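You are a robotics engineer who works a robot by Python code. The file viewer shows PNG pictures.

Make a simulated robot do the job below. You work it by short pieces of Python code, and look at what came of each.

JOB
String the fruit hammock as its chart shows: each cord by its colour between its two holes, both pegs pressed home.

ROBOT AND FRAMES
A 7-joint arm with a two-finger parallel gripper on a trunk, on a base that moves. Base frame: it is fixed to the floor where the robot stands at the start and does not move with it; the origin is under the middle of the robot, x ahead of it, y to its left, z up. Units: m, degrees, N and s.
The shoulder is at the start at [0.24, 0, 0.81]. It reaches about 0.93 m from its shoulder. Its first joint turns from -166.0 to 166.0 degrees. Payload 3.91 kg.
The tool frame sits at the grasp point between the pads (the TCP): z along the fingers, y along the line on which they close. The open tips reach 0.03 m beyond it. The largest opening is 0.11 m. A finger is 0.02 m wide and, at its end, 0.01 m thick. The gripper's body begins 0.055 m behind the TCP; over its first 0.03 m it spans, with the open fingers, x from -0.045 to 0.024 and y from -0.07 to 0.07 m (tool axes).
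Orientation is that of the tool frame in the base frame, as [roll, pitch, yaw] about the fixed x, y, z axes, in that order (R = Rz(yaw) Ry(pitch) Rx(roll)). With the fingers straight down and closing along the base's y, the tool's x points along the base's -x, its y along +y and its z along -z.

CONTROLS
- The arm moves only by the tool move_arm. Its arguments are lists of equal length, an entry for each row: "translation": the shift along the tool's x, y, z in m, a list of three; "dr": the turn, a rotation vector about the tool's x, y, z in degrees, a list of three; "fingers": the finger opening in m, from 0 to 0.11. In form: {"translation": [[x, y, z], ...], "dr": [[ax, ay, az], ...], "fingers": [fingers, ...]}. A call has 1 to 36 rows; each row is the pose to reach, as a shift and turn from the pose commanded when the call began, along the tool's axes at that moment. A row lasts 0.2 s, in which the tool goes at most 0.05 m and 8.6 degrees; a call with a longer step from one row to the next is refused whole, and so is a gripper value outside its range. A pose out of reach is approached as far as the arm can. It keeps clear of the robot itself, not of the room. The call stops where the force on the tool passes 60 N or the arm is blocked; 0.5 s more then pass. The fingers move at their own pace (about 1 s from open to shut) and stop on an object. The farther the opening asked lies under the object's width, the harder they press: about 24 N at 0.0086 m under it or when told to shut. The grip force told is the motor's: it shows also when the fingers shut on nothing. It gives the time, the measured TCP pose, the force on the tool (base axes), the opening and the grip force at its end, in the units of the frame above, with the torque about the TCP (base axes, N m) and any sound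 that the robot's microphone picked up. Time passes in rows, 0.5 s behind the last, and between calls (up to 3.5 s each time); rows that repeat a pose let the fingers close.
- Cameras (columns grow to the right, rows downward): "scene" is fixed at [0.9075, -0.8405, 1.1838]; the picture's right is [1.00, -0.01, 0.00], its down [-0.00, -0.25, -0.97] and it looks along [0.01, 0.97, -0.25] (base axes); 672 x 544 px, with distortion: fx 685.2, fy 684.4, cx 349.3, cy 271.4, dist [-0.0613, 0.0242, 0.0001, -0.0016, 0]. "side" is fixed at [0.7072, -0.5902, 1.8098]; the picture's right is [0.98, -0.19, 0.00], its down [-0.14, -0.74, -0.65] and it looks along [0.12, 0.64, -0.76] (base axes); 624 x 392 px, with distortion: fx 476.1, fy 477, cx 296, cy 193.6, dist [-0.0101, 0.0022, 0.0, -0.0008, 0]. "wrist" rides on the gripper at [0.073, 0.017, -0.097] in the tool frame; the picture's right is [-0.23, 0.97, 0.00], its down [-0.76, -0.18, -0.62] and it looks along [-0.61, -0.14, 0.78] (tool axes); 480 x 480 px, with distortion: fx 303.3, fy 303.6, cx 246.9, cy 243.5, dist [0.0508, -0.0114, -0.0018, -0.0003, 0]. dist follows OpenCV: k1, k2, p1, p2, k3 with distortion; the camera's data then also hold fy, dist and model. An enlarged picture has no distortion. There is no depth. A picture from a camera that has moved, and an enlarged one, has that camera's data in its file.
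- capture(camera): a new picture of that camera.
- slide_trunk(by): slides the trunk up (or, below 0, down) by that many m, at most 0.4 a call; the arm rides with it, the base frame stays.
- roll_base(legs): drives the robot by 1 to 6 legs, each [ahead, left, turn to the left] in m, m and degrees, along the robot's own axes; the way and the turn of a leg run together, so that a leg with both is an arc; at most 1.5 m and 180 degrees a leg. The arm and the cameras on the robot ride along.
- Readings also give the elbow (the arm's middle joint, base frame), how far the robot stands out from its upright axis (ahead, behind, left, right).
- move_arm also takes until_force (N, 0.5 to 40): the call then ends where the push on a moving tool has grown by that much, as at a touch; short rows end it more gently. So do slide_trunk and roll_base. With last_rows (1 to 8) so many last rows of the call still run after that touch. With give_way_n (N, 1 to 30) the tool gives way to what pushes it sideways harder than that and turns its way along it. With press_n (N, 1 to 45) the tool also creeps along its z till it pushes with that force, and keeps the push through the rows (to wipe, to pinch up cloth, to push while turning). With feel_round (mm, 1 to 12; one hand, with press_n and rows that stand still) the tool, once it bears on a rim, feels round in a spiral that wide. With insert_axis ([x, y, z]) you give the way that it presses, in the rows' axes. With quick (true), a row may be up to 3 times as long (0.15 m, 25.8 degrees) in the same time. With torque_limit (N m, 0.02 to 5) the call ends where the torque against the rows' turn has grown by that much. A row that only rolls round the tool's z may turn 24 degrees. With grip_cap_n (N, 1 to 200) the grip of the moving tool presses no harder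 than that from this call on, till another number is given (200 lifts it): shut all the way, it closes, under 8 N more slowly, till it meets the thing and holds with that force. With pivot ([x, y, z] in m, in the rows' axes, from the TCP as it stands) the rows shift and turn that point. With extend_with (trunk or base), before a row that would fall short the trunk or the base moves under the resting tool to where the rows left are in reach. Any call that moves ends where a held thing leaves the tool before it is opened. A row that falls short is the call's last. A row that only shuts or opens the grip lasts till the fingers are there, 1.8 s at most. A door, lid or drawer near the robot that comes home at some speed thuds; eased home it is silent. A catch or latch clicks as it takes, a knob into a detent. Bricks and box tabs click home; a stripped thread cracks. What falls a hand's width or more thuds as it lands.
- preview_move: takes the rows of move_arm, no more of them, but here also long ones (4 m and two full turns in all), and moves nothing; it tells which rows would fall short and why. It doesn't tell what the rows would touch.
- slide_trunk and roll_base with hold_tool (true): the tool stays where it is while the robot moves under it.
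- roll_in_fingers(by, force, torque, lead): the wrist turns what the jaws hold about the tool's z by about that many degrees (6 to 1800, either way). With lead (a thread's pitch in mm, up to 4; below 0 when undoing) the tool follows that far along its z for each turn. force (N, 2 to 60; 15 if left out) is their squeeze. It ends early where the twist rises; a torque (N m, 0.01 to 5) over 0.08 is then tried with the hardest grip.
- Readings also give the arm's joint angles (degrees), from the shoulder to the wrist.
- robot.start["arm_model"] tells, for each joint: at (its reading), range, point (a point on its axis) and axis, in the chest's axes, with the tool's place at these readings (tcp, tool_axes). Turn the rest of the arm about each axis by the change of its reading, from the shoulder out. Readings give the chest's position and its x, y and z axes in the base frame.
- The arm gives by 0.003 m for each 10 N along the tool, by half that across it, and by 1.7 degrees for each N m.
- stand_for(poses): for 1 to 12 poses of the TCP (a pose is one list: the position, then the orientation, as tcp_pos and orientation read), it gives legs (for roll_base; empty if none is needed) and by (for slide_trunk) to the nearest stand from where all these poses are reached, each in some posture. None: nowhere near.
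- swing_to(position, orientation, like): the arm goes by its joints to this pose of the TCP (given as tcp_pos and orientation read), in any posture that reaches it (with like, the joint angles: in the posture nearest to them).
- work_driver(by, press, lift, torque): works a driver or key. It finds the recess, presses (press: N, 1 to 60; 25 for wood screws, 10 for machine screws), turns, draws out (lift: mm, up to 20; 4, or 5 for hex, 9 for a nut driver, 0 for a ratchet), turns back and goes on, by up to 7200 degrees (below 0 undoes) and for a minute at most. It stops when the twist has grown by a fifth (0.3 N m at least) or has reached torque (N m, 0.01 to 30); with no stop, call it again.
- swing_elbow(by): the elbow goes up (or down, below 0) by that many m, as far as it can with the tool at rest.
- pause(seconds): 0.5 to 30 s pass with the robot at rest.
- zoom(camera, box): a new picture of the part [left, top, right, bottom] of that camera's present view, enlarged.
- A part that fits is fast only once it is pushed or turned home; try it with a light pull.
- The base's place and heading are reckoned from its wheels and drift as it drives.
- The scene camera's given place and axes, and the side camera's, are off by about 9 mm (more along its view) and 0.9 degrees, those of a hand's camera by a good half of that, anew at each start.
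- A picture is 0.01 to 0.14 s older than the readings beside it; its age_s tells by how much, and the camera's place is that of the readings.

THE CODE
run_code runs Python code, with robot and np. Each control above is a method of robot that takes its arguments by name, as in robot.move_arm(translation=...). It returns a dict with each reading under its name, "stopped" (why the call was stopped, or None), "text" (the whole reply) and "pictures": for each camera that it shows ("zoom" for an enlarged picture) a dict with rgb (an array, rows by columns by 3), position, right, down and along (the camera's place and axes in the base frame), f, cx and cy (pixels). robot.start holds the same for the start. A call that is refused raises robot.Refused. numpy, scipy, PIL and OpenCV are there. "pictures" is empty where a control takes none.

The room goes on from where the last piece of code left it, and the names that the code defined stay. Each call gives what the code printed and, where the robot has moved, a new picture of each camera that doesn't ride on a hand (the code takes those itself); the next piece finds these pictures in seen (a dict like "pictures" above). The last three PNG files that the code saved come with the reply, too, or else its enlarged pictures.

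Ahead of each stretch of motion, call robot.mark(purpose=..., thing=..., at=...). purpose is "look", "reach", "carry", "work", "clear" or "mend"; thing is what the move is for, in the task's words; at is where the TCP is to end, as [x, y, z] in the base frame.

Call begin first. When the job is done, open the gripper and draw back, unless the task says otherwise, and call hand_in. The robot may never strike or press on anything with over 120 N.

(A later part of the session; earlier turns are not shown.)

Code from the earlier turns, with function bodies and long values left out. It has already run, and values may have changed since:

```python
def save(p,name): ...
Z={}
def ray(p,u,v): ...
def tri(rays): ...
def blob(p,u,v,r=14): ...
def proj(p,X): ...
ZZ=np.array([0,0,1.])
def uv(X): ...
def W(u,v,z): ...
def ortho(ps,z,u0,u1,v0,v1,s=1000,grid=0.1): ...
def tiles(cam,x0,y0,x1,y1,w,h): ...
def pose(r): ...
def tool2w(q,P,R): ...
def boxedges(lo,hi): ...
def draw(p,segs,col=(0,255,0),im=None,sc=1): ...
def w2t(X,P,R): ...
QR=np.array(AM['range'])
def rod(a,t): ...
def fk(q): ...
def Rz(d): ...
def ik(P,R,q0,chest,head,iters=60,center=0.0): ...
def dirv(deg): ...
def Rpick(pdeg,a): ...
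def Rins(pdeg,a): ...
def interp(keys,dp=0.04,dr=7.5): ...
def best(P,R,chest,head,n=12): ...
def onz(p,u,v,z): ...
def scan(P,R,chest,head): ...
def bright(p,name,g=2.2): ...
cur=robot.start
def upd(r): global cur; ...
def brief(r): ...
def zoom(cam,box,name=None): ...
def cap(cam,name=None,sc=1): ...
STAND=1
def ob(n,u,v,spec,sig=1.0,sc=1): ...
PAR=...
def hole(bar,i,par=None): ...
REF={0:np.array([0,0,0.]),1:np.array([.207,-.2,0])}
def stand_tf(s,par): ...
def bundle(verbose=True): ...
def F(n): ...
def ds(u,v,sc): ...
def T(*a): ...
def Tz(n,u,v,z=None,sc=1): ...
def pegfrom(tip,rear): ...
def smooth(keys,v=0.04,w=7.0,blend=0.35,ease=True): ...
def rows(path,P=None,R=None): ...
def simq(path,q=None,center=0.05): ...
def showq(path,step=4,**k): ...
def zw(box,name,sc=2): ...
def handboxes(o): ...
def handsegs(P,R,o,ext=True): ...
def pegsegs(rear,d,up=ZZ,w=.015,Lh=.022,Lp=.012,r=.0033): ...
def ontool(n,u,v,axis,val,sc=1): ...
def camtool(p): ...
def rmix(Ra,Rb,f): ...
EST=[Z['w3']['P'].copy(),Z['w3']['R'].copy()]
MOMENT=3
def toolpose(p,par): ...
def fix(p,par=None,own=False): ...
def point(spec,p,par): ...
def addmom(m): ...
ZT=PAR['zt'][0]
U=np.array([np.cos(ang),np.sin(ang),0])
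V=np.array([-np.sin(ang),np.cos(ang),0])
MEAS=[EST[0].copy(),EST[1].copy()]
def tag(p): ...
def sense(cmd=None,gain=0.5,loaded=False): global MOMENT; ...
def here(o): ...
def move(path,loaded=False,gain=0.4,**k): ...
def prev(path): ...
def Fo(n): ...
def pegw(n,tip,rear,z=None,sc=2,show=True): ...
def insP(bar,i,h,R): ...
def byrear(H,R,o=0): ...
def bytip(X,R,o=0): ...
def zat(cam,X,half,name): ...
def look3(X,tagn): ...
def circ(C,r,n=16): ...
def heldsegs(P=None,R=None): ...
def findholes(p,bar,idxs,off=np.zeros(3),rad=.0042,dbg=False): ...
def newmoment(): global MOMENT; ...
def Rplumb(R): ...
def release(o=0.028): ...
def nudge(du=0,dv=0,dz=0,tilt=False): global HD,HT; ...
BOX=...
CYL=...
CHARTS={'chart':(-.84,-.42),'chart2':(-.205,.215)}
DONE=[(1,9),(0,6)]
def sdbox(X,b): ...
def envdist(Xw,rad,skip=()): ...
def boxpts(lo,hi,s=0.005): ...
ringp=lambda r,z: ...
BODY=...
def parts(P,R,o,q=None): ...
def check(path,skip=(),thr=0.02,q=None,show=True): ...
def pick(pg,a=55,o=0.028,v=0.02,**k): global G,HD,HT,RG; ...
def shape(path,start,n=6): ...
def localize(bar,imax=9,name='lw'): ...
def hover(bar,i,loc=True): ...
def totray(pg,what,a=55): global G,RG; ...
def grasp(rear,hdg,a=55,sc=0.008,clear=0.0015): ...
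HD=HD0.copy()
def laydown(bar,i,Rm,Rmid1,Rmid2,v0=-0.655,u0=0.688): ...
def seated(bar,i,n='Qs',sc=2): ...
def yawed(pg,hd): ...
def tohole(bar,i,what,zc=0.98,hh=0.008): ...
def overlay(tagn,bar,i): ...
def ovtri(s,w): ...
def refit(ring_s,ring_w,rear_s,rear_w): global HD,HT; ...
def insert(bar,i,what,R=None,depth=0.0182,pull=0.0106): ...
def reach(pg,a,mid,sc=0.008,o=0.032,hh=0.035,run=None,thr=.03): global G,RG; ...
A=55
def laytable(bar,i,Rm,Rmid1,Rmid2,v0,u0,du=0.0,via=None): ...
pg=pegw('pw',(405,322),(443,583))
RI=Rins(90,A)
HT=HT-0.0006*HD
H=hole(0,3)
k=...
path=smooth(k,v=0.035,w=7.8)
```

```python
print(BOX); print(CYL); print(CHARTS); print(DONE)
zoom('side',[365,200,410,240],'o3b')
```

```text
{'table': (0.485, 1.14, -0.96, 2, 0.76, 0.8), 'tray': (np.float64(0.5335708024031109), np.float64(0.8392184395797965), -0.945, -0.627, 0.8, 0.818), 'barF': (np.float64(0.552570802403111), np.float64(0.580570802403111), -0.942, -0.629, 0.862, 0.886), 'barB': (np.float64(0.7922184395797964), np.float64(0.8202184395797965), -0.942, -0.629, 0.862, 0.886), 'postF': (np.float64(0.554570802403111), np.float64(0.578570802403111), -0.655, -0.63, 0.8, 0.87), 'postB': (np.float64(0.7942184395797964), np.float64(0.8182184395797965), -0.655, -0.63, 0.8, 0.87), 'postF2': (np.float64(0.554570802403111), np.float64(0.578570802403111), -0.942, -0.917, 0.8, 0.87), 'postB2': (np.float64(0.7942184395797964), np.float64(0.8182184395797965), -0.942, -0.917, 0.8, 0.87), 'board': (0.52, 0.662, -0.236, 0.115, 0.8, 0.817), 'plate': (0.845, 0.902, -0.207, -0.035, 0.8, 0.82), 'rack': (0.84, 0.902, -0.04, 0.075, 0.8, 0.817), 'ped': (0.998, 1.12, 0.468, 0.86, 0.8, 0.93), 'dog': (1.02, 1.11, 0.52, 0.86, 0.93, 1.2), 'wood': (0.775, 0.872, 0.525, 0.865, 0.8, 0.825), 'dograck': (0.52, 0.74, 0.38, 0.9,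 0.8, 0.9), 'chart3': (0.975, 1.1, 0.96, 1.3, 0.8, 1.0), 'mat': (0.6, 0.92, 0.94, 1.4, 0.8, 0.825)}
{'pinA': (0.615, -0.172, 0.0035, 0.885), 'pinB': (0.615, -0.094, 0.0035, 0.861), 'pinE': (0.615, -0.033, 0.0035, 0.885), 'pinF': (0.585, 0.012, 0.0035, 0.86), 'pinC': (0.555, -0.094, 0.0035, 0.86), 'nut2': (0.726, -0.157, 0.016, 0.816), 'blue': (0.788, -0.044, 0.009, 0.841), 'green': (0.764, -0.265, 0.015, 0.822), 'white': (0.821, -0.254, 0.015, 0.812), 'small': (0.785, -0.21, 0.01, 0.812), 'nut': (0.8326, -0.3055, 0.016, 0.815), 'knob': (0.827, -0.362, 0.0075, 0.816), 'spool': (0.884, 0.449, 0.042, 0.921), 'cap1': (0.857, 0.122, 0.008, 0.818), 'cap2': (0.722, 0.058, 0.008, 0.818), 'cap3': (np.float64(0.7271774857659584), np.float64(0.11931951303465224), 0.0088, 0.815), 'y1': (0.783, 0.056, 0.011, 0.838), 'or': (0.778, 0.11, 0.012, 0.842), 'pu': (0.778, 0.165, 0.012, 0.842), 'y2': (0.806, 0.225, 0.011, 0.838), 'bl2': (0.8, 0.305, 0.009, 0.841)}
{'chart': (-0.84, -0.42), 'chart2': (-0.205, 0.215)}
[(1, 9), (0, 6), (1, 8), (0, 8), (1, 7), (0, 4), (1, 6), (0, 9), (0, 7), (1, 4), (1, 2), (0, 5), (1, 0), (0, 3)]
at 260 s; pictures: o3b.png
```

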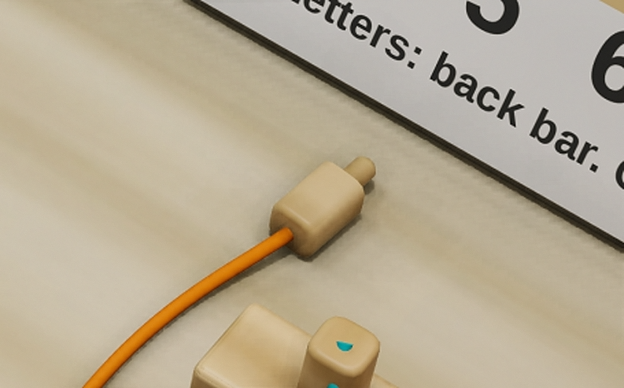

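```python
print(STAND, REF, {k:v for k,v in PAR.items()})
tip=Tz('o3b',367,165,ZT); rear=Tz('o3b',288,236,ZT); print(tip,rear)
```

```text
1 {0: array([0., 0., 0.]), 1: array([ 0.207, -0.2  ,  0.   ])} {'scene': array([ 0.00057907,  0.00134083,  0.00266294, -0.0094429 , -0.00038659,
        0.00432906]), 'side': array([ 0.00183072,  0.00361926,  0.01120505,  0.00384458, -0.00655413,
       -0.00033241]), 'wrist': array([ 0.00513321,  0.00050449, -0.00716051, -0.00444199,  0.00445371,
       -0.00234244]), 'st0': array([-0.00122547,  0.00254081,  0.00090648]), 'frame': array([ 8.56740622e-01, -1.43650163e-01,  8.85395285e-01,  3.97081669e+01,
        2.79693138e-02,  2.39647794e-01]), 'pad': array([9.83566149e-03, 2.98368977e-02, 9.33467240e-04, 1.00046799e+00]), 'zt': array([0.80752143]), 'Lgreen': array([0.75808098, 0.28852546, 0.8195732 ]), 'Lwhite': array([0.79548714, 0.33170113, 0.8116594 ]), 'Lnut': array([0.83536566, 0.29786455, 0.81380827]), 'Lsmall': array([0.73920802, 0.34184623, 0.81167226]), 'Lnut2': array([0.65804821, 0.34572664, 0.81404423]), 'Lblue': array([0.63421335, 0.46715415, 0.84141648]), 'LpinA': array([0.58249312, 0.26044847, 0.88444078]), 'LpinB': array([0.53361936, 0.31974425, 0.86030271]), 'LpinC': array([0.48659979, 0.28095531, 0.85563096]), 'LpinD': array([0.57562718, 0.20334126, 0.82233509]), 'LT1f': array([0.6229607 , 0.08214324]), 'LT2f': array([ 0.72200893, -0.05085932]), 'LO3f': array([ 0.79233789, -0.12633981]), 'LT4l': array([0.83512168, 0.36668823]), 'Lrail': array([ 0.02269106,  0.05540638, -0.05519584]), 'Ld1': array([1.05449788, 0.27746766, 0.8634023 ]), 'Ld2': array([1.07857551, 0.24827998, 0.86379644]), 'Ld3': array([1.1027493 , 0.21945366, 0.86365099]), 'LO2b': array([0.9756266 , 0.24917229]), 'LT2b': array([1.03510509, 0.20763717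]), 'm0': array([-4.82620621e-05, -1.40883880e-04,  2.44425140e-05, -4.63099698e-05,
       -2.34259977e-04,  1.77506873e-04]), 'm1': array([ 4.38524212e-05,  1.50549425e-04,  1.57778055e-04,  3.54616910e-04,
       -2.36771682e-04, -1.93346629e-04]), 'm2': array([-0.00016675,  0.00017102, -0.00041053, -0.00047903,  0.00073815,
        0.00015012]), 'm3': array([-3.02005767e-04, -3.40183405e-04, -4.85452123e-04, -2.75395561e-05,
        3.53749576e-04, -4.59906778e-04]), 'm7': array([ 4.72180476e-04,  1.10725148e-04,  1.30200286e-03, -9.74654465e-05,
       -2.50733849e-04, -1.94161293e-04]), 'm6': array([ 5.17529648e-05, -3.12961267e-06,  3.62638770e-05,  4.65570344e-07,
       -4.57663879e-06, -1.05885795e-06]), 'Lrear1': array([-0.01121871, -0.00033378,  0.01864536])}
[1.10290282 0.1307592  0.80758581] [1.07443071 0.11164419 0.80758581]
at 260 s; pictures: none, as the robot has not moved
```

```python
pg=pegfrom(tip,rear);print(uv(pg[0]),pg[1:])
print('chart bottom', uv(Tz('o3b',300,66,0.801)),uv(Tz('o3b',560,212,0.801)))
for a in (30,35,40,45):
  for dy in (0,-8,-15,8):
    for sc in (0.005,):
        p2=yawed(pg,pg[1]+dy);G_,R_=grasp(*p2[:2],a=a,sc=sc)
        print(a,dy,sc,end=' ')
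        check([(G_+[0,0,.1],R_,.024),(G_+[0,0,.035],R_,.024),(G_,R_,.024)],thr=.02)
```

```text
[ 0.89735472 -0.60158157  0.80758581] (np.float64(-5.897850029910998), np.float64(0.034293513881699454))
chart bottom [ 0.95457433 -0.57005116  0.801     ] [ 0.95557379 -0.65217564  0.801     ]
30 0 0.005 rows 3 close: finger-table 2mm@2, body-peg1_1 6mm@2, body-barB 10mm@2, body-postB 14mm@2
  q end [  15.   77.  -88.   79. -119.   64.   34.] min margins [149.  41.  59.  66.  45.  42. 138.] max err 0.0 max step 6.0 elbow end [ 0.45 -0.7   1.02]
30 -8 0.005 rows 3 close: finger-table 2mm@2, body-barB 5mm@2, body-postB 15mm@2, body-peg1_1 16mm@2
  q end [  14.   78.  -89.   79. -122.   66.   44.] min margins [150.  41.  58.  66.  42.  40. 128.] max err 0.0 max step 6.0 elbow end [ 0.46 -0.7   1.03]
30 -15 0.005 rows 3 close: finger-table 2mm@2, body-barB 2mm@2, body-postB 11mm@2
  q end [  12.   79.  -90.   79. -125.   68.   53.] min margins [151.  40.  57.  66.  39.  37. 119.] max err 0.0 max step 6.0 elbow end [ 0.46 -0.69  1.03]
30 8 0.005 rows 3 close: body-barB 1mm@2, finger-table 2mm@2, body-postB 4mm@2, body-peg1_1 12mm@2
  q end [  16.   76.  -87.   78. -115.   62.   22.] min margins [148.  42.  60.  67.  49.  44. 150.] max err 0.0 max step 5.0 elbow end [ 0.45 -0.71  1.02]
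35 0 0.005 rows 3 close: body-barB 1mm@2, finger-table 2mm@2, body-peg1_1 4mm@2, body-postB 10mm@2
  q end [  18.   75.  -89.   83. -125.   60.   37.] min margins [146.  43.  58.  61.  39.  46. 135.] max err 0.0 max step 6.0 elbow end [ 0.44 -0.71  1.01]
35 -8 0.005 rows 3 close: body-barB -3mm@2, finger-table 2mm@2, body-postB 6mm@2, body-peg1_1 15mm@1
  q end [  16.   76.  -90.   84. -129.   63.   48.] min margins [148.  43.  57.  61.  35.  42. 124.] max err 0.0 max step 6.0 elbow end [ 0.45 -0.71  1.02]
35 -15 0.005 rows 3 close: body-barB 0mm@2, finger-table 2mm@2, body-postB 4mm@2
  q end [  14.   77.  -91.   83. -131.   66.   57.] min margins [149.  42.  56.  61.  33.  39. 115.] max err 0.0 max step 6.0 elbow end [ 0.45 -0.7   1.02]
35 8 0.005 rows 3 close: body-barB 1mm@2, finger-table 2mm@2, body-postB 2mm@2, body-peg1_1 3mm@2
  q end [  19.   74.  -87.   82. -120.   58.   25.] min margins [145.  44.  60.  63.  44.  48. 147.] max err 0.0 max step 6.0 elbow end [ 0.43 -0.72  1.01]
40 0 0.005 rows 3 close: body-barB -6mm@2, finger-table 2mm@2, body-postB 3mm@2, body-peg1_1 4mm@2
  q end [  20.   73.  -89.   87. -131.   57.   40.] min margins [144.  46.  58.  57.  33.  48. 132.] max err 0.0 max step 6.0 elbow end [ 0.42 -0.72  1.  ]
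40 -8 0.005 rows 3 close: body-barB -6mm@2, body-postB -1mm@2, finger-table 2mm@2, body-peg1_1 14mm@1
  q end [  18.   74.  -90.   87. -136.   61.   51.] min margins [146.  45.  57.  57.  28.  44. 121.] max err 0.0 max step 6.0 elbow end [ 0.43 -0.71  1.  ]
40 -15 0.005 rows 3 close: body-barB -0mm@2, body-postB 1mm@2, finger-table 2mm@2
  q end [  16.   76.  -92.   87. -138.   65.   61.] min margins [147.  44.  55.  57.  26.  41. 111.] max err 0.0 max step 6.0 elbow end [ 0.44 -0.71  1.01]
40 8 0.005 rows 3 close: body-peg1_1 -4mm@2, body-barB -2mm@2, finger-table 2mm@2, body-postB 2mm@2
  q end [  22.   72.  -87.   86. -125.   55.   27.] min margins [142.  46.  60.  59.  39.  52. 145.] max err 0.0 max step 6.0 elbow end [ 0.42 -0.72  0.99]
45 0 0.005 rows 3 close: body-barB -10mm@2, body-postB -3mm@2, finger-table 2mm@2, body-peg1_1 3mm@1
  q end [  23.   70.  -89.   90. -138.   55.   42.] min margins [141.  49.  58.  54.  26.  51. 130.] max err 0.0 max step 6.0 elbow end [ 0.41 -0.72  0.98]
45 -8 0.005 rows 3 close: body-postB -7mm@2, body-barB -5mm@2, finger-table 2mm@2, body-peg1_1 14mm@1
  q end [  20.   72.  -91.   90. -143.   59.   54.] min margins [144.  48.  56.  53.  21.  46. 118.] max err 0.0 max step 6.0 elbow end [ 0.42 -0.72  0.99]
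45 -15 0.005 rows 3 close: body-barB -0mm@2, body-postB 1mm@2, finger-table 2mm@2
  q end [  18.   74.  -92.   90. -146.   63.   64.] min margins [146.  47.  55.  54.  18.  42. 108.] max err 0.0 max step 7.0 elbow end [ 0.43 -0.71  1.  ]
45 8 0.005 rows 3 close: body-barB -8mm@2, body-peg1_1 -2mm@2, body-postB -1mm@2, finger-table 2mm@2
  q end [  24.   69.  -87.   89. -131.   51.   28.] min margins [140.  49.  60.  55.  33.  55. 144.] max err 0.0 max step 6.0 elbow end [ 0.4  -0.72  0.97]
at 260 s; pictures: none, as the robot has not moved
```

```python
sav=(HT.copy(),HD.copy())
for a in (22,26,30):
  for dy in (0,-3):
    for sc in (0.005,0.008):
        p2=yawed(pg,pg[1]+dy);G_,R_=grasp(*p2[:2],a=a,sc=sc)
        print(a,dy,sc,end=' ')
        check([(G_+[0,0,.1],R_,.024),(G_+[0,0,.035],R_,.024),(G_,R_,.024)],thr=.025)
        if dy==0:
            HD=np.array([np.cos(np.radians(a)),0,np.sin(np.radians(a))]);HT=R_.T@(p2[0]+0.0345*dirv(p2[1])-G_)
            print('   INS',end=' ');check([bytip(hole(0,2)+[0,0,.03],Rins(90,a))]*3+[bytip(hole(0,2)-[0,0,.0125],Rins(90,a))],thr=.025)
HT,HD=sav
```

```text
22 0 0.005 rows 3 close: finger-table 2mm@2, body-barB 14mm@2, body-postB 20mm@2, body-peg1_1 23mm@2
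  q end [  10.   80.  -88.   71. -111.   69.   28.] min margins [154.  38.  59.  69.  53.  37. 144.] max err 0.0 max step 5.0 elbow end [ 0.47 -0.69  1.04]
   INS rows 4 close: finger-barF -2mm@3, finger-peg0_4 14mm@3, body-barF 17mm@3
  q end [  21.  113. -126.  129. -121.  111.  -22.] min margins [138.   7.  21.  16.  43.   1. 145.] max err 0.0 max step 6.0 elbow end [ 0.41 -0.72  1.22]
22 0 0.008 rows 3 close: finger-table 2mm@2, body-barB 16mm@2, body-postB 22mm@2
  q end [  10.   80.  -88.   70. -111.   69.   28.] min margins [154.  38.  59.  68.  53.  37. 144.] max err 0.0 max step 5.0 elbow end [ 0.48 -0.68  1.04]
   INS rows 4 close: finger-barF -5mm@3, body-barF 14mm@3, finger-peg0_4 14mm@3
  q end [  20.  113. -127.  129. -121.  111.  -21.] min margins [138.   7.  20.  16.  43.   1. 145.] max err 0.0 max step 6.0 elbow end [ 0.41 -0.72  1.22]
22 -3 0.005 rows 3 close: finger-table 2mm@2, body-barB 18mm@2, body-peg1_1 21mm@2, body-postB 22mm@2
  q end [  10.   80.  -88.   71. -112.   70.   32.] min margins [154.  38.  59.  69.  52.  37. 140.] max err 0.0 max step 6.0 elbow end [ 0.48 -0.69  1.04]
22 -3 0.008 rows 3 close: finger-table 2mm@2, body-barB 19mm@2, body-peg1_1 24mm@2, body-postB 24mm@2
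  q end [   9.   80.  -88.   70. -112.   69.   32.] min margins [154.  38.  59.  68.  52.  37. 140.] max err 0.0 max step 6.0 elbow end [ 0.48 -0.68  1.04]
26 0 0.005 rows 3 close: finger-table 2mm@2, body-barB 13mm@2, body-peg1_1 14mm@2, body-postB 16mm@2
  q end [  13.   78.  -88.   75. -115.   66.   31.] min margins [151.  40.  59.  70.  49.  40. 141.] max err 0.0 max step 6.0 elbow end [ 0.46 -0.7   1.03]
   INS rows 4 close: finger-barF -2mm@3, finger-peg0_4 14mm@3, body-barF 24mm@3
  q end [  24.  112. -122.  130. -120.  110.  -24.] min margins [135.   8.  25.  15.  44.   2. 142.] max err 0.0 max step 7.0 elbow end [ 0.4  -0.73  1.22]
26 0 0.008 rows 3 close: finger-table 2mm@2, body-barB 13mm@2, body-peg1_1 17mm@2, body-postB 17mm@2
  q end [  12.   78.  -88.   74. -115.   66.   31.] min margins [152.  40.  59.  71.  49.  40. 141.] max err 0.0 max step 6.0 elbow end [ 0.46 -0.69  1.03]
   INS rows 4 close: finger-barF -5mm@3, finger-peg0_4 14mm@3, body-barF 21mm@3
  q end [  24.  112. -123.  130. -121.  110.  -24.] min margins [135.   8.  24.  15.  43.   2. 142.] max err 0.0 max step 7.0 elbow end [ 0.4  -0.73  1.22]
26 -3 0.005 rows 3 close: finger-table 2mm@2, body-peg1_1 13mm@2, body-barB 15mm@2, body-postB 19mm@2
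  q end [  12.   79.  -88.   75. -116.   67.   35.] min margins [151.  39.  59.  70.  48.  39. 137.] max err 0.0 max step 6.0 elbow end [ 0.46 -0.7   1.03]
26 -3 0.008 rows 3 close: finger-table 2mm@2, body-peg1_1 16mm@2, body-barB 18mm@2, body-postB 20mm@2
  q end [  12.   79.  -88.   74. -116.   67.   34.] min margins [152.  39.  59.  71.  48.  39. 138.] max err 0.0 max step 6.0 elbow end [ 0.47 -0.69  1.03]
30 0 0.005 rows 3 close: finger-table 2mm@2, body-peg1_1 6mm@2, body-barB 10mm@2, body-postB 14mm@2
  q end [  15.   77.  -88.   79. -119.   64.   34.] min margins [149.  41.  59.  66.  45.  42. 138.] max err 0.0 max step 6.0 elbow end [ 0.45 -0.7   1.02]
   INS rows 4 close: finger-barF -1mm@3, finger-peg0_4 14mm@3
  q end [  28.  112. -119.  130. -120.  108.  -27.] min margins [132.   9.  28.  15.  44.   3. 139.] max err 0.0 max step 7.0 elbow end [ 0.38 -0.74  1.22]
30 0 0.008 rows 3 close: finger-table 2mm@2, body-peg1_1 9mm@2, body-barB 12mm@2, body-postB 15mm@2
  q end [  15.   77.  -88.   78. -119.   63.   33.] min margins [149.  41.  59.  67.  45.  43. 139.] max err 0.0 max step 6.0 elbow end [ 0.45 -0.7   1.02]
   INS rows 4 close: finger-barF -4mm@3, finger-peg0_4 14mm@3
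  q end [  27.  112. -119.  130. -120.  108.  -27.] min margins [132.   9.  28.  15.  44.   3. 140.] max err 0.0 max step 7.0 elbow end [ 0.38 -0.74  1.22]
30 -3 0.005 rows 3 close: finger-table 2mm@2, body-barB 8mm@2, body-peg1_1 9mm@2, body-postB 17mm@2
  q end [  15.   77.  -89.   79. -120.   64.   38.] min margins [149.  41.  58.  66.  44.  42. 134.] max err 0.0 max step 6.0 elbow end [ 0.45 -0.7   1.02]
30 -3 0.008 rows 3 close: finger-table 2mm@2, body-peg1_1 10mm@2, body-barB 10mm@2, body-postB 19mm@2
  q end [  14.   77.  -89.   78. -120.   64.   37.] min margins [150.  41.  58.  67.  44.  42. 135.] max err 0.0 max step 6.0 elbow end [ 0.46 -0.7   1.02]
at 260 s; pictures: none, as the robot has not moved
```

```python
print(BODY.min(0),BODY.max(0),len(BODY))
sav=(HT.copy(),HD.copy())
for a,sc in ((26,0.001),(28,0.0015)):
  for dy in (0,-3):
        p2=yawed(pg,pg[1]+dy);G_,R_=grasp(*p2[:2],a=a,sc=sc)
        print(a,dy,sc,end=' ')
        check([(G_+[0,0,.1],R_,.024),(G_+[0,0,.035],R_,.024),(G_,R_,.024)],thr=.025)
  HD=np.array([np.cos(np.radians(a)),0,np.sin(np.radians(a))]);HT=R_.T@(p2[0]+0.0345*dirv(p2[1])-G_)
  for hd in (105,115,125,135):
        print('   INS',hd,end=' ');b=bytip(hole(0,2)-[0,0,.0125],Rins(hd,a));check([bytip(hole(0,2)+[0,0,.03],Rins(hd,a))]*3+[b,(b[0],b[1],.024)],thr=.025)
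HT,HD=sav
```

```text
[-0.046 -0.056 -0.16 ] [ 0.043  0.056 -0.055] 1504
26 0 0.001 rows 3 close: finger-table 2mm@2, body-peg1_1 10mm@2, body-barB 13mm@2, body-postB 15mm@2
  q end [  13.   78.  -88.   76. -115.   66.   32.] min margins [150.  40.  59.  69.  49.  40. 140.] max err 0.0 max step 6.0 elbow end [ 0.46 -0.7   1.03]
26 -3 0.001 rows 3 close: finger-table 2mm@2, body-peg1_1 11mm@2, body-barB 11mm@2, body-postB 19mm@2
  q end [  13.   79.  -88.   76. -116.   67.   35.] min margins [151.  40.  59.  69.  48.  39. 137.] max err 0.0 max step 6.0 elbow end [ 0.46 -0.7   1.03]
   INS 105 rows 5 close: finger-barF 2mm@3, finger-peg0_4 12mm@4
  q end [  32.  112. -121.  139. -137.  106.  -34.] min margins [127.  10.  26.   6.  27.   7. 133.] max err 0.0 max step 8.0 elbow end [ 0.35 -0.75  1.22]
   INS 115 rows 5 close: finger-barF 2mm@3, finger-peg0_4 9mm@4
  q end [  40.  110. -120.  144. -150.  103.  -42.] min margins [120.  11.  27.   1.  14.  12. 125.] max err 0.0 max step 9.0 elbow end [ 0.31 -0.77  1.21]
   INS 125 rows 5 close: finger-barF 2mm@3, finger-peg0_4 6mm@3
  q end [  49.  107. -120.  147. -162.   95.  -53.] min margins [110.  16.  27.   0.   2.  20. 113.] max err 0.0245 max step 10.0 elbow end [ 0.26 -0.79  1.19]
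   INS 135 rows 5 close: finger-barF 2mm@3, finger-peg0_4 3mm@4
  q end [  54.  112. -124.  147. -164.   82.  -53.] min margins [98. 12. 23.  0.  0. 32. 99.] max err 0.0512 max step 19.0 elbow end [ 0.23 -0.78  1.22]
28 0 0.0015 rows 3 close: finger-table 2mm@2, body-peg1_1 7mm@2, body-barB 10mm@2, body-postB 14mm@2
  q end [  15.   78.  -88.   78. -117.   65.   33.] min margins [149.  40.  59.  67.  47.  41. 139.] max err 0.0 max step 6.0 elbow end [ 0.45 -0.7   1.03]
28 -3 0.0015 rows 3 close: finger-table 2mm@2, body-barB 8mm@2, body-peg1_1 9mm@2, body-postB 18mm@2
  q end [  14.   78.  -89.   78. -118.   66.   37.] min margins [150.  40.  58.  67.  46.  40. 135.] max err 0.0 max step 6.0 elbow end [ 0.46 -0.7   1.03]
   INS 105 rows 5 close: finger-barF 2mm@3, finger-peg0_4 12mm@4
  q end [  34.  111. -119.  139. -136.  105.  -36.] min margins [125.  10.  28.   6.  28.   9. 131.] max err 0.0 max step 8.0 elbow end [ 0.34 -0.76  1.22]
   INS 115 rows 5 close: finger-barF 2mm@3, finger-peg0_4 9mm@4
  q end [  42.  109. -118.  144. -148.  101.  -45.] min margins [118.  11.  29.   1.  15.  13. 123.] max err 0.0 max step 9.0 elbow end [ 0.3  -0.78  1.2 ]
   INS 125 rows 5 close: finger-barF 2mm@3, finger-peg0_4 6mm@3
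  q end [  51.  106. -118.  147. -160.   94.  -55.] min margins [108.  17.  29.   0.   4.  21. 111.] max err 0.0224 max step 10.0 elbow end [ 0.25 -0.79  1.18]
   INS 135 rows 5 close: finger-barF 2mm@3, finger-peg0_4 3mm@4
  q end [  59.  107. -119.  147. -164.   82.  -61.] min margins [97. 17. 28.  0.  0. 32. 95.] max err 0.0451 max step 15.0 elbow end [ 0.2  -0.79  1.19]
at 260 s; pictures: none, as the robot has not moved
```

```python
print(QR)
print(cur['text'])
zoom('side',[170,75,300,175],'w2')
```

```text
[[-164.  164.]
 [ -66.  124.]
 [-147.  147.]
 [   2.  147.]
 [-164.  164.]
 [-115.  115.]
 [-172.  172.]]
time_s: 260.4
tcp_pos: [0.8984, -0.1949, 0.9165]
orientation: [-180.0, 34.8, 129.9]
contact_force: [-1.5, 0.5, -5.1]
mean force: [0.16, -0.4, -5.25]
wrist_torque: [0.04, 0.06, 0.01]
opening: 0.0136
grasp_force: 23.7
joint angles: [48.2, 103.3, -99.5, 126.8, -112.2, 96.4, -50.9]
elbow: [0.7081, -0.4349, 1.1793]
joints allow a turn about the tool's z of: [230.0, -120.0]
trunk travel left (down, up): [-0.618, 0.064]
robot x, y, heading: [0.2074, -0.1997, 0.2]
stands out: [0.725, 0.34, 0.34, 0.34]
chest position: [0.3494, -0.1958, 1.1019]
chest axes: [[1.0, 0.0003, -0.0004], [-0.0003, 1.0, 0.0], [0.0004, 0.0, 1.0]]
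heard: snap
at 260 s; pictures: w2.png
```

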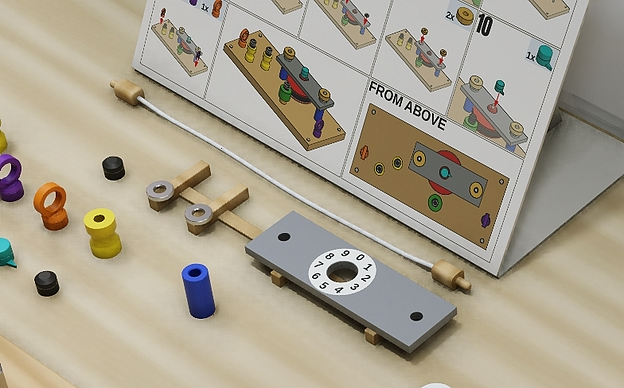

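```python
zoom('side',[250,120,280,145],'w2r');zoom('side',[182,82,212,107],'w2l');zoom('side',[60,0,160,70],'o4')
```

```text
at 260 s; pictures: w2r.png, w2l.png, o4.png
```

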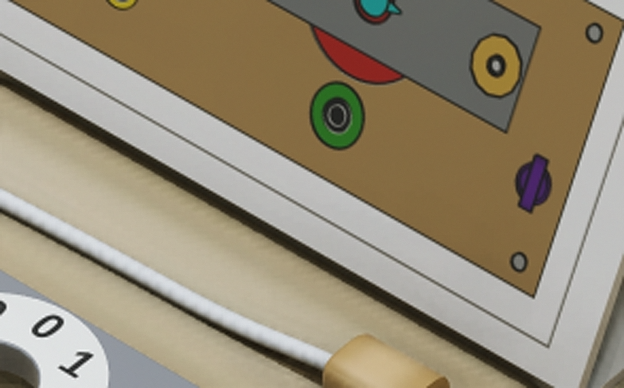

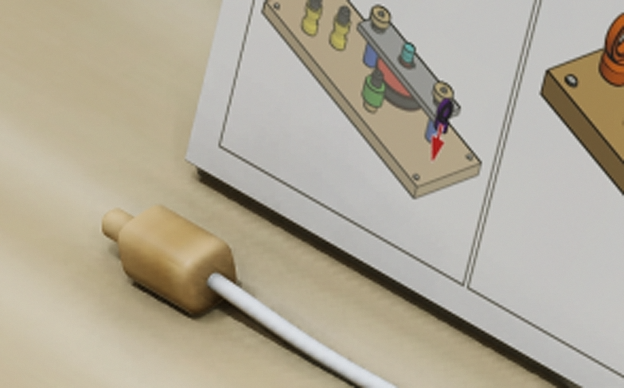

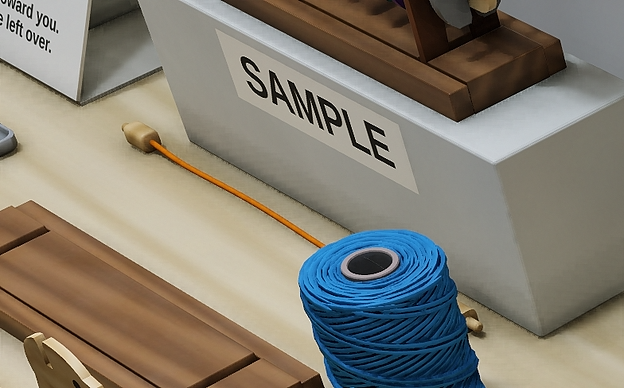

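```python
pgW=pegfrom(Tz('w2l',113,222,ZT),Tz('w2l',214,281,ZT));print(uv(pgW[0]),pgW[1:])
print('chart2 edge',uv(Tz('w2l',200,180,0.8)),uv(Tz('w2l',500,340,0.8)),uv(Tz('w2r',100,135,0.8)))
pgO=pegfrom(Tz('o4',126,127,ZT),Tz('o4',154,143,ZT));print(uv(pgO[0]),pgO[1:])
print('ped',uv(Tz('o4',190,141,0.8)),uv(Tz('o4',541,336,0.8)))
def grasp2(rear,hdg,a,sc=0.008,roll=0,o=0.024,clear=0.0015):
    R=rod(dirv(hdg),np.radians(roll))@Rpick(hdg,a)
    C=rear+sc*dirv(hdg)
    d=Rpick(hdg,a);dn=rod(dirv(hdg),np.radians(roll))@(-ZZ)
    # lowest outer corner of the open fingers stays clear of the table
    s=(0.0075-clear-(o/2+.011)*abs(np.sin(np.radians(roll))))/np.cos(np.radians(roll))
    C=C+s*dn
    return C+0.01*R[:,0]-0.03*R[:,2],R,s
def clr(P,R,o=0.024):
    w={}
    for nm,(X,rad) in parts(P,R,o).items():
        for k,d in envdist(X,rad).items():
            if not(nm=='finger' and k=='table'): w[nm+'-'+k]=d
    it=sorted(w.items(),key=lambda t:t[1])[:3]
    return ' '.join('%s %.0f'%(k,d*1e3) for k,d in it)
pgWr=(W(0.929,-0.158,ZT),-90)
for nm,p,sg in (('Wl',pgW,-1),('Wr',pgWr,1)):
  for a in (15,25,35,45):
    for dy in (0,5,10):
        p2=yawed(p,p[1]+sg*dy);G_,R_,s=grasp2(*p2[:2],a,sc=0.002)
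        print(nm,a,dy,clr(G_,R_))
```

```text
[0.92697098 0.17874643 0.80758581] (np.float64(89.925062256434), np.float64(0.0332289887546102))
chart2 edge [0.95554489 0.21716344 0.8       ] [0.95853559 0.12277182 0.8       ] [ 0.95643411 -0.06734832  0.8       ]
[0.97463327 0.874673   0.80758581] (np.float64(89.78908129994268), np.float64(0.03517835255772214))
ped [0.99898008 0.86963009 0.8       ] [1.00006704 0.47412042 0.8       ]
Wl 15 0 finger-chart2 5 body-chart2 12 finger-cap1 59
Wl 15 5 finger-chart2 5 body-chart2 16 cam-chart2 57
Wl 15 10 finger-chart2 5 body-chart2 18 cam-chart2 53
Wl 25 0 finger-chart2 5 body-chart2 9 finger-cap1 55
Wl 25 5 finger-chart2 5 body-chart2 13 finger-cap1 55
Wl 25 10 finger-chart2 6 body-chart2 18 finger-cap1 56
Wl 35 0 body-chart2 4 finger-chart2 5 body-cap1 46
Wl 35 5 finger-chart2 6 body-chart2 10 body-cap1 45
Wl 35 10 finger-chart2 6 body-chart2 15 body-cap1 46
Wl 45 0 body-chart2 -1 finger-chart2 5 body-rack 30
Wl 45 5 body-chart2 5 finger-chart2 6 body-rack 31
Wl 45 10 finger-chart2 6 body-chart2 11 body-rack 31
Wr 15 0 finger-chart2 3 finger-plate 4 body-chart2 10
Wr 15 5 finger-plate 3 finger-chart2 3 body-chart2 14
Wr 15 10 finger-plate 2 finger-chart2 3 body-chart2 17
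Wr 25 0 finger-chart2 3 finger-plate 4 body-chart2 7
Wr 25 5 finger-plate 3 finger-chart2 3 body-chart2 11
Wr 25 10 finger-plate 2 finger-chart2 4 body-chart2 16
Wr 35 0 body-chart2 2 finger-chart2 3 finger-plate 4
Wr 35 5 finger-plate 2 finger-chart2 4 body-chart2 8
Wr 35 10 finger-plate 1 finger-chart2 4 body-chart2 13
Wr 45 0 body-chart2 -3 finger-plate 1 finger-chart2 3
Wr 45 5 finger-plate 1 body-chart2 3 finger-chart2 4
Wr 45 10 finger-plate 0 finger-chart2 4 body-chart2 10
at 260 s; pictures: none, as the robot has not moved
```

```python
x,Rr,pts,axs=fk(np.array(cur['joint angles']));print('tcp-wrist',np.linalg.norm(x-pts[5]),'ua',np.linalg.norm(pts[3]-pts[1]),'fa',np.linalg.norm(pts[5]-pts[3]),'sh',pts[1])
def held(a,sc):
    G_,R_=grasp(W(0,0,ZT),90,a=a,sc=sc);return R_.T@(W(0,0,ZT)+0.0345*dirv(90)-G_)
def inspose(bar,i,a,sc,hd=90):
    R=Rins(hd,a);return hole(bar,i)-[0,0,.0125]-R@held(a,sc),R
p3=yawed(pg,pg[1]-1)
POS={'O3pick':grasp(*p3[:2],a=27,sc=.0012),'ins3':inspose(0,2,27,.0012),'pick2':grasp(W(.70,-.50,ZT),90,55),'insF':inspose(1,5,55,.008),
 'Wpick':grasp(*yawed(pgW,88)[:2],a=30,sc=.002),'ins2':inspose(0,1,30,.002),'insB':inspose(1,1,55,.008),'ins1':inspose(0,0,50,.008),'insD':inspose(1,3,55,.008)}
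ch0=np.array(cur['chest position']);q0=np.array(cur['joint angles'])
qs=np.array([20,78,-90,85,-115,70,0.])
for du in (0,0.05,0.09):
  for dv in (0.1,0.17,0.24,0.31):
    ch=ch0+du*U+dv*V;s=''
    for k,(P,R) in POS.items():
        q,e,el=ik(P,R,qs,ch,0,center=.05,iters=100);m=np.minimum(q-QR[:,0],QR[:,1]-q)
        s+=' %s:%s'%(k,('%d(j%d)'%(m.min(),m.argmin()+1)) if e<1e-3 else 'X%d'%(e*1e3))
    print(du,dv,s)
```

```text
tcp-wrist 0.2050002495384606 ua 0.3617183916102162 fa 0.3617686682802018 sh [0.1 0.  0. ]
0 0.1  O3pick:47(j2) ins3:13(j2) pick2:23(j6) insF:28(j2) Wpick:X103 ins2:12(j6) insB:25(j2) ins1:17(j2) insD:26(j2)
0 0.17  O3pick:47(j2) ins3:14(j2) pick2:16(j6) insF:30(j2) Wpick:X61 ins2:14(j2) insB:26(j2) ins1:18(j2) insD:28(j2)
0 0.24  O3pick:34(j4) ins3:15(j2) pick2:8(j6) insF:X28 Wpick:X36 ins2:15(j2) insB:28(j2) ins1:19(j2) insD:27(j4)
0 0.31  O3pick:X29 ins3:18(j2) pick2:X23 insF:X76 Wpick:X15 ins2:17(j2) insB:16(j4) ins1:21(j2) insD:X37
0.05 0.1  O3pick:47(j6) ins3:11(j2) pick2:24(j6) insF:25(j2) Wpick:X58 ins2:11(j2) insB:23(j2) ins1:12(j4) insD:24(j2)
0.05 0.17  O3pick:48(j2) ins3:12(j2) pick2:17(j6) insF:27(j2) Wpick:X21 ins2:12(j2) insB:24(j2) ins1:17(j2) insD:26(j2)
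0.05 0.24  O3pick:47(j2) ins3:14(j2) pick2:10(j6) insF:31(j2) Wpick:29(j4) ins2:14(j2) insB:26(j2) ins1:18(j2) insD:28(j2)
0.05 0.31  O3pick:31(j4) ins3:16(j2) pick2:0(j6) insF:X39 Wpick:44(j4) ins2:16(j2) insB:29(j2) ins1:20(j2) insD:23(j4)
0.09 0.1  O3pick:46(j6) ins3:8(j4) pick2:24(j6) insF:24(j2) Wpick:X24 ins2:6(j4) insB:22(j2) ins1:6(j4) insD:23(j2)
0.09 0.17  O3pick:48(j6) ins3:11(j2) pick2:18(j6) insF:26(j2) Wpick:33(j4) ins2:11(j2) insB:23(j2) ins1:13(j4) insD:24(j2)
0.09 0.24  O3pick:48(j2) ins3:13(j2) pick2:11(j6) insF:29(j2) Wpick:47(j6) ins2:13(j2) insB:25(j2) ins1:18(j2) insD:26(j2)
0.09 0.31  O3pick:47(j2) ins3:15(j5) pick2:2(j6) insF:X5 Wpick:46(j6) ins2:15(j2) insB:27(j2) ins1:19(j2) insD:29(j2)
at 260 s; pictures: none, as the robot has not moved
```

```python
DB=0.085*U+0.20*V
A=27;SC=0.0012
G,RG=grasp(*p3[:2],a=A,sc=SC);print(uv(G))
pre,k0=release()
P1=W(0.70,-0.765,1.03)
path1=smooth([k0,(EST[0]+[0,0,.06]+.005*V,EST[1],.028),(P1,rmix(EST[1],RG,.75),.026)],v=0.042,w=7.8)
q1=check(path1,thr=.04);prev(pre+path1)
import copy
c0=cur;cur=dict(cur);cur['chest position']=list(np.array(c0['chest position'])+DB)
path2=smooth([(P1+DB,path1[-1][1],.026),(G+[0,0,.12],RG,.026),(G+[0,0,.04],RG,.026)],v=0.042,w=7.8)
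check(path2+[(G,RG,.024)],thr=.05,q=q1)
cur=c0
```

```text
[ 0.89388798 -0.60100397  0.83285592]
rows 14 close: finger-peg0_4 7mm@0, finger-peg0_5 21mm@0, finger-barF 23mm@0
  q end [ 44.  99. -80.  95. -89.  85.  -5.] min margins [115.  15.  50.  20.  55.  17. 119.] max err 0.0 max step 5.0 elbow end [ 0.29 -0.79  1.17]
17 every row is in reach
rows 8 close: finger-table 2mm@7, body-peg1_1 8mm@7, body-barB 11mm@7, body-postB 16mm@7, finger-chart 37mm@7, finger-barB 37mm@7, finger-postB 40mm@7, finger-tray 43mm@7
  q end [  33.   80.  -90.   75. -104.   60.   10.] min margins [121.  26.  57.  54.  60.  32. 161.] max err 0.0 max step 5.0 elbow end [ 0.44 -0.57  1.04]
at 260 s; pictures: scene, side
```

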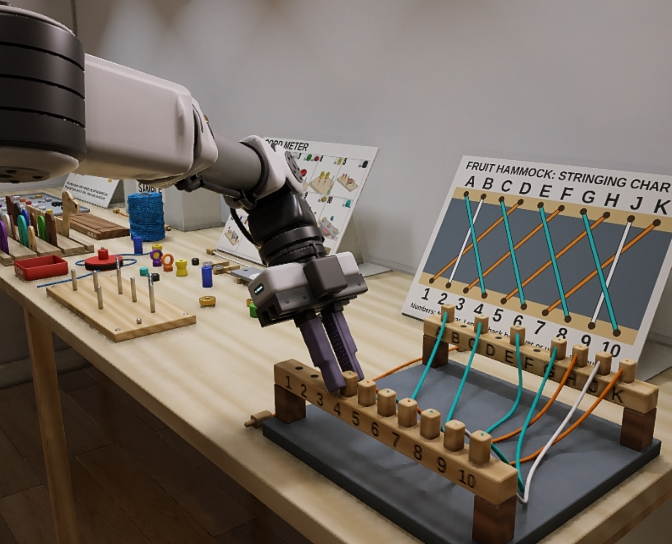

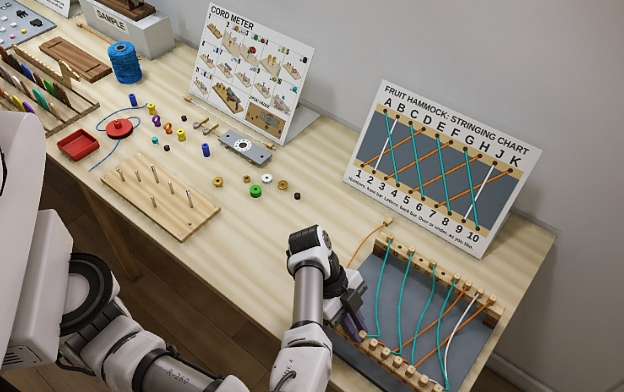

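```python
ODO=[np.eye(3),np.zeros(3)]
_pose,_camtool=pose,camtool
def pose(r):
    P,R=_pose(r);return ODO[0]@P+ODO[1],ODO[0]@R
def camtool(p):
    P,R=_camtool(p);return ODO[0]@P+ODO[1],ODO[0]@R
def upd(r):
    global cur
    cur=dict(r);cur['chest raw']=r['chest position'];cur['axes raw']=r['chest axes']
    cur['chest position']=(ODO[0]@np.array(r['chest position'])+ODO[1]).round(4).tolist();cur['chest axes']=(np.array(r['chest axes'])@ODO[0].T).tolist()
    return r
def odofix(d,ang=0,about=None):
    """the real tool lies d from the believed one, and is turned by ang (deg) about `about`"""
    R=rod(ZZ,np.radians(ang));c=EST[0].copy() if about is None else about;t=c-R@c+d
    ODO[:]=[R@ODO[0],R@ODO[1]+t]
    for S in (EST,MEAS): S[:]=[R@S[0]+t,R@S[1]]
    for pp in Z.values():
        if pp.get('mom')==MOMENT: pp['P']=R@pp['P']+t;pp['R']=R@pp['R']
    cur['chest position']=(ODO[0]@np.array(cur['chest raw'])+ODO[1]).round(4).tolist();cur['chest axes']=(np.array(cur['axes raw'])@ODO[0].T).tolist()
def roll(D,turn=0,**k):
    h=np.radians(cur['robot x, y, heading'][2]);d=ODO[0].T@D
    leg=[float(d[0]*np.cos(h)+d[1]*np.sin(h)),float(-d[0]*np.sin(h)+d[1]*np.cos(h)),turn]
    r=robot.roll_base(legs=[np.round(leg,4).tolist()],**k);upd(r);brief(r);sense();return r
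robot.mark(purpose='clear',thing='teal cord 4-A, peg in 4',at=P1.round(3).tolist())
move(pre+path1,gain=0.7)
robot.mark(purpose='reach',thing='orange cord beside the frame, back peg',at=G.round(3).tolist())
r=roll(DB)
print(r['text'])
zw([0,0,480,480],'w')
```

```text
t 265.4 stop None uvz [ 0.698  -0.7661  1.0301] ori [169.2, -13.0, 58.2] F [0.2, -0.2, 0.5] Tq [0.01, 0.02, 0.01] open 0.0268 grip 0.0
   q [43.4, 95.3, -76.8, 95.0, -92.9, 88.9, -5.0] elbow [ 0.3  -0.79  1.14] chest [0.3491, -0.1959, 1.1024] base [0.2074, -0.1997, 0.2]
   tcp-cmd [-2.  -1.1  0.1] cam-cmd [0.2 0.3 0.4] rot [-0.13 -0.05 -0.15]
t 267.7 stop None uvz [ 0.7836 -0.5707  1.0296] ori [169.2, -13.0, 58.3] F [-0.6, 0.0, -0.1] Tq [-0.03, -0.03, 0.01] open 0.0268 grip 0.0
   q [43.4, 95.3, -76.8, 95.0, -92.9, 88.9, -5.0] elbow [ 0.38 -0.6   1.14] chest [0.2891, 0.0073, 1.1013] base [0.1496, 0.0102, -0.2]
time_s: 267.7
tcp_pos: [0.9674, 0.0627, 1.0296]
orientation: [169.2, -13.0, 58.3]
contact_force: [-0.6, 0.0, -0.1]
wrist_torque: [-0.03, -0.03, 0.01]
opening: 0.0268
grasp_force: 0.0
joint angles: [43.4, 95.3, -76.8, 95.0, -92.9, 88.9, -5.0]
elbow: [0.6719, -0.2152, 1.144]
trunk travel left (down, up): [-0.617, 0.065]
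robot x, y, heading: [0.1496, 0.0102, -0.2]
stands out: [0.863, 0.34, 0.34, 0.34]
chest position: [0.2891, 0.0073, 1.1013]
chest axes: [[1.0, 0.0006, -0.0002], [-0.0006, 1.0, 0.0003], [0.0002, -0.0003, 1.0]]
at 268 s; pictures: scene, side, w.png
```

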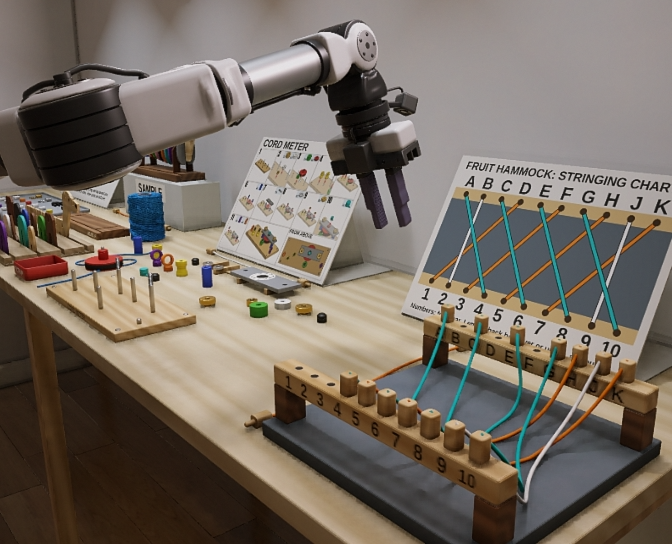

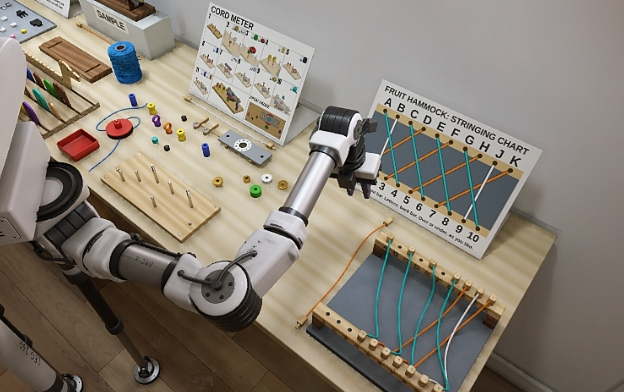

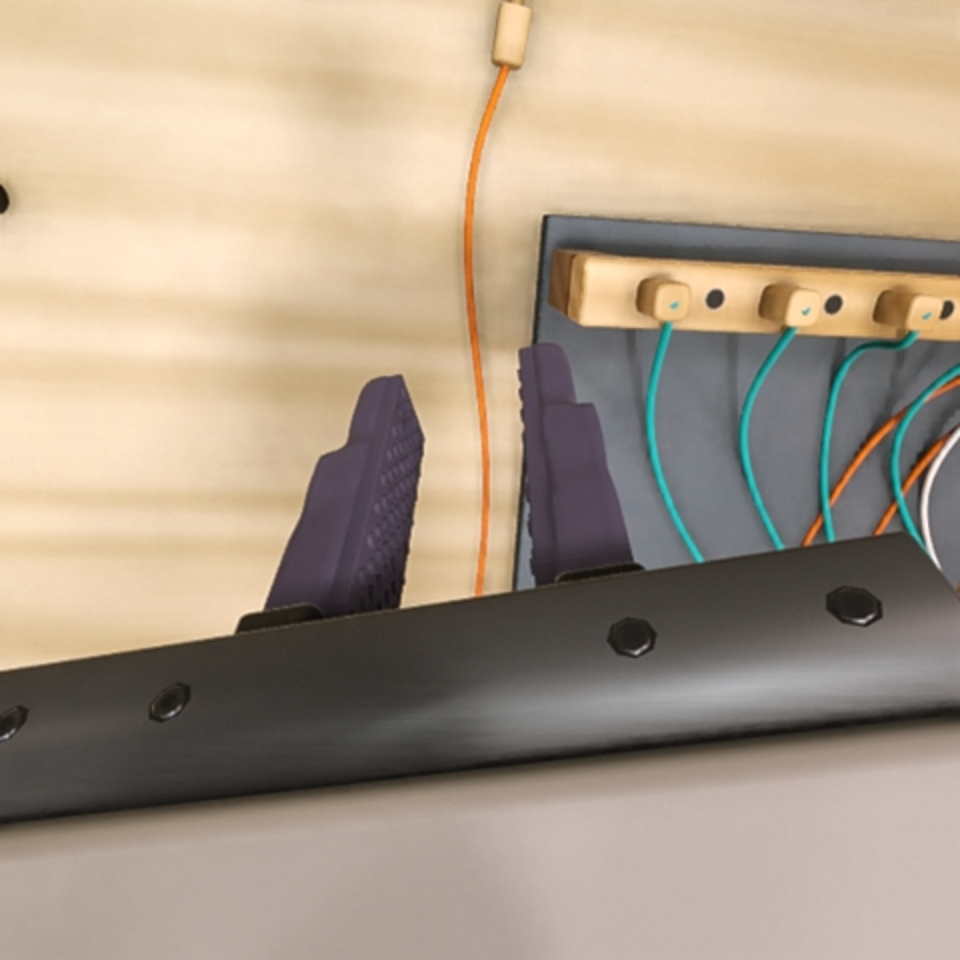

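```python
p=zw([300,100,480,220],'wl');q=F('wl')
hs=findholes(Z['wl'],1,[1,3,5]);print(hs,[proj(q,hole(1,i))[0] for i in hs])
for i,c in hs.items(): print(i,(uv(onz(q,*c,hole(1,i)[2])-hole(1,i))*1e3).round(1))
print('peg rear',uv(Tz('w',506,67,ZT,sc=2)),uv(pg[0]))
# fingers in the fixed cameras
def fingsegs(P,R,o):
    S=[]
    for s in(1,-1):
        c=[P+R@np.array([x,s*o/2,z]) for x,z in((-.01,0),(-.01,.03),(.01,.03),(.01,0))];S+=[(c[i],c[i+1]) for i in range(3)]
    return S
zat('scene',MEAS[0],50,'g1');zat('side',MEAS[0],40,'g2')
```

```text
{1: array([152.77428419, 216.15687432]), 3: array([310.89210762, 223.77415595]), 5: array([462.66515624, 230.85589185])} [array([142.50586573, 213.79192832]), array([301.20746594, 221.59689937]), array([451.03507907, 228.96544625])]
1 [-0.6 -3.6  0. ]
3 [-0.5 -3.7  0. ]
5 [-0.4 -4.6  0. ]
peg rear [ 0.89725444 -0.60431367  0.80758581] [ 0.89735472 -0.60158157  0.80758581]
at 268 s; pictures: wl.png, g1.png, g2.png
```

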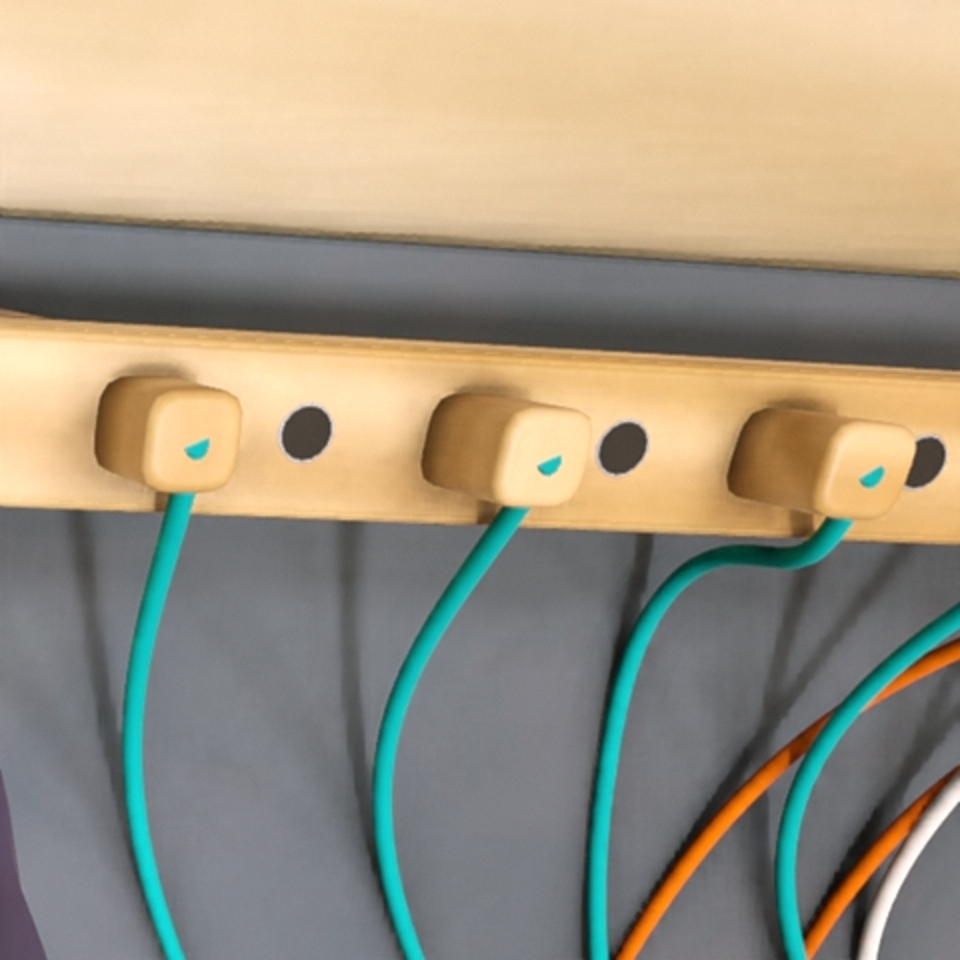

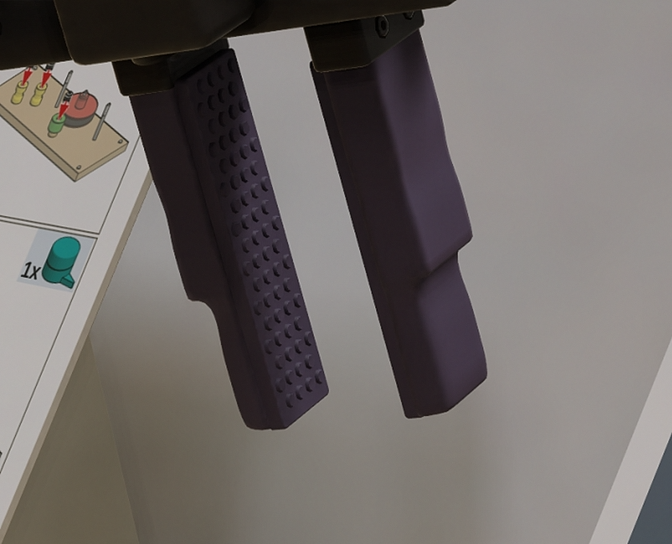

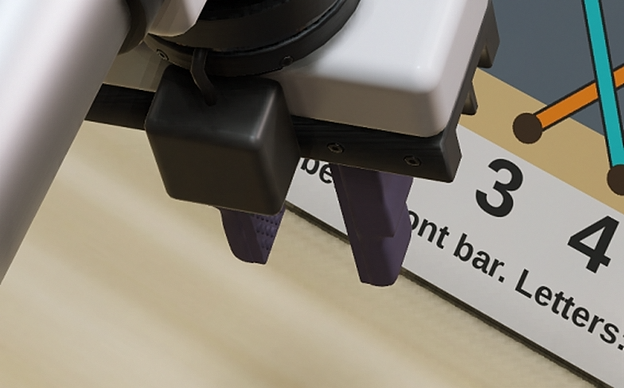

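```python
odofix(0.0004*U+0.0033*V)
path2=smooth([here(.026),(G+[0,0,.12],RG,.026),(G+[0,0,.045],RG,.026)],v=0.04,w=7.8)
check(path2+[(G,RG,.024)],thr=.04)
move(path2,gain=0.7);zw([165,110,355,300],'pw');zat('scene',G+[0,0,.06]-.05*U,70,'g1')
```

```text
rows 8 close: finger-table 2mm@7, body-peg1_1 8mm@7, body-barB 11mm@7, body-postB 16mm@7, finger-chart 37mm@7, finger-barB 37mm@7, finger-postB 40mm@7
  q end [  33.   79.  -89.   75. -105.   62.   10.] min margins [122.  29.  58.  54.  59.  29. 161.] max err 0.0 max step 5.0 elbow end [ 0.44 -0.57  1.03]
t 270.1 stop None uvz [ 0.8941 -0.6007  0.8786] ori [179.7, -26.9, 33.1] F [0.1, -0.9, 0.1] Tq [0.0, -0.02, -0.01] open 0.0268 grip 0.1
   q [33.3, 80.5, -84.2, 76.2, -105.3, 66.8, 9.9] elbow [ 0.44 -0.57  1.04] chest [0.2877, 0.0086, 1.1018] base [0.1495, 0.0106, -0.2]
   tcp-cmd [0.2 0.3 0.7] cam-cmd [1.4 2.  0.3] rot [-0.29  0.15  0.14]
at 270 s; pictures: scene, side, pw.png, g1.png
```

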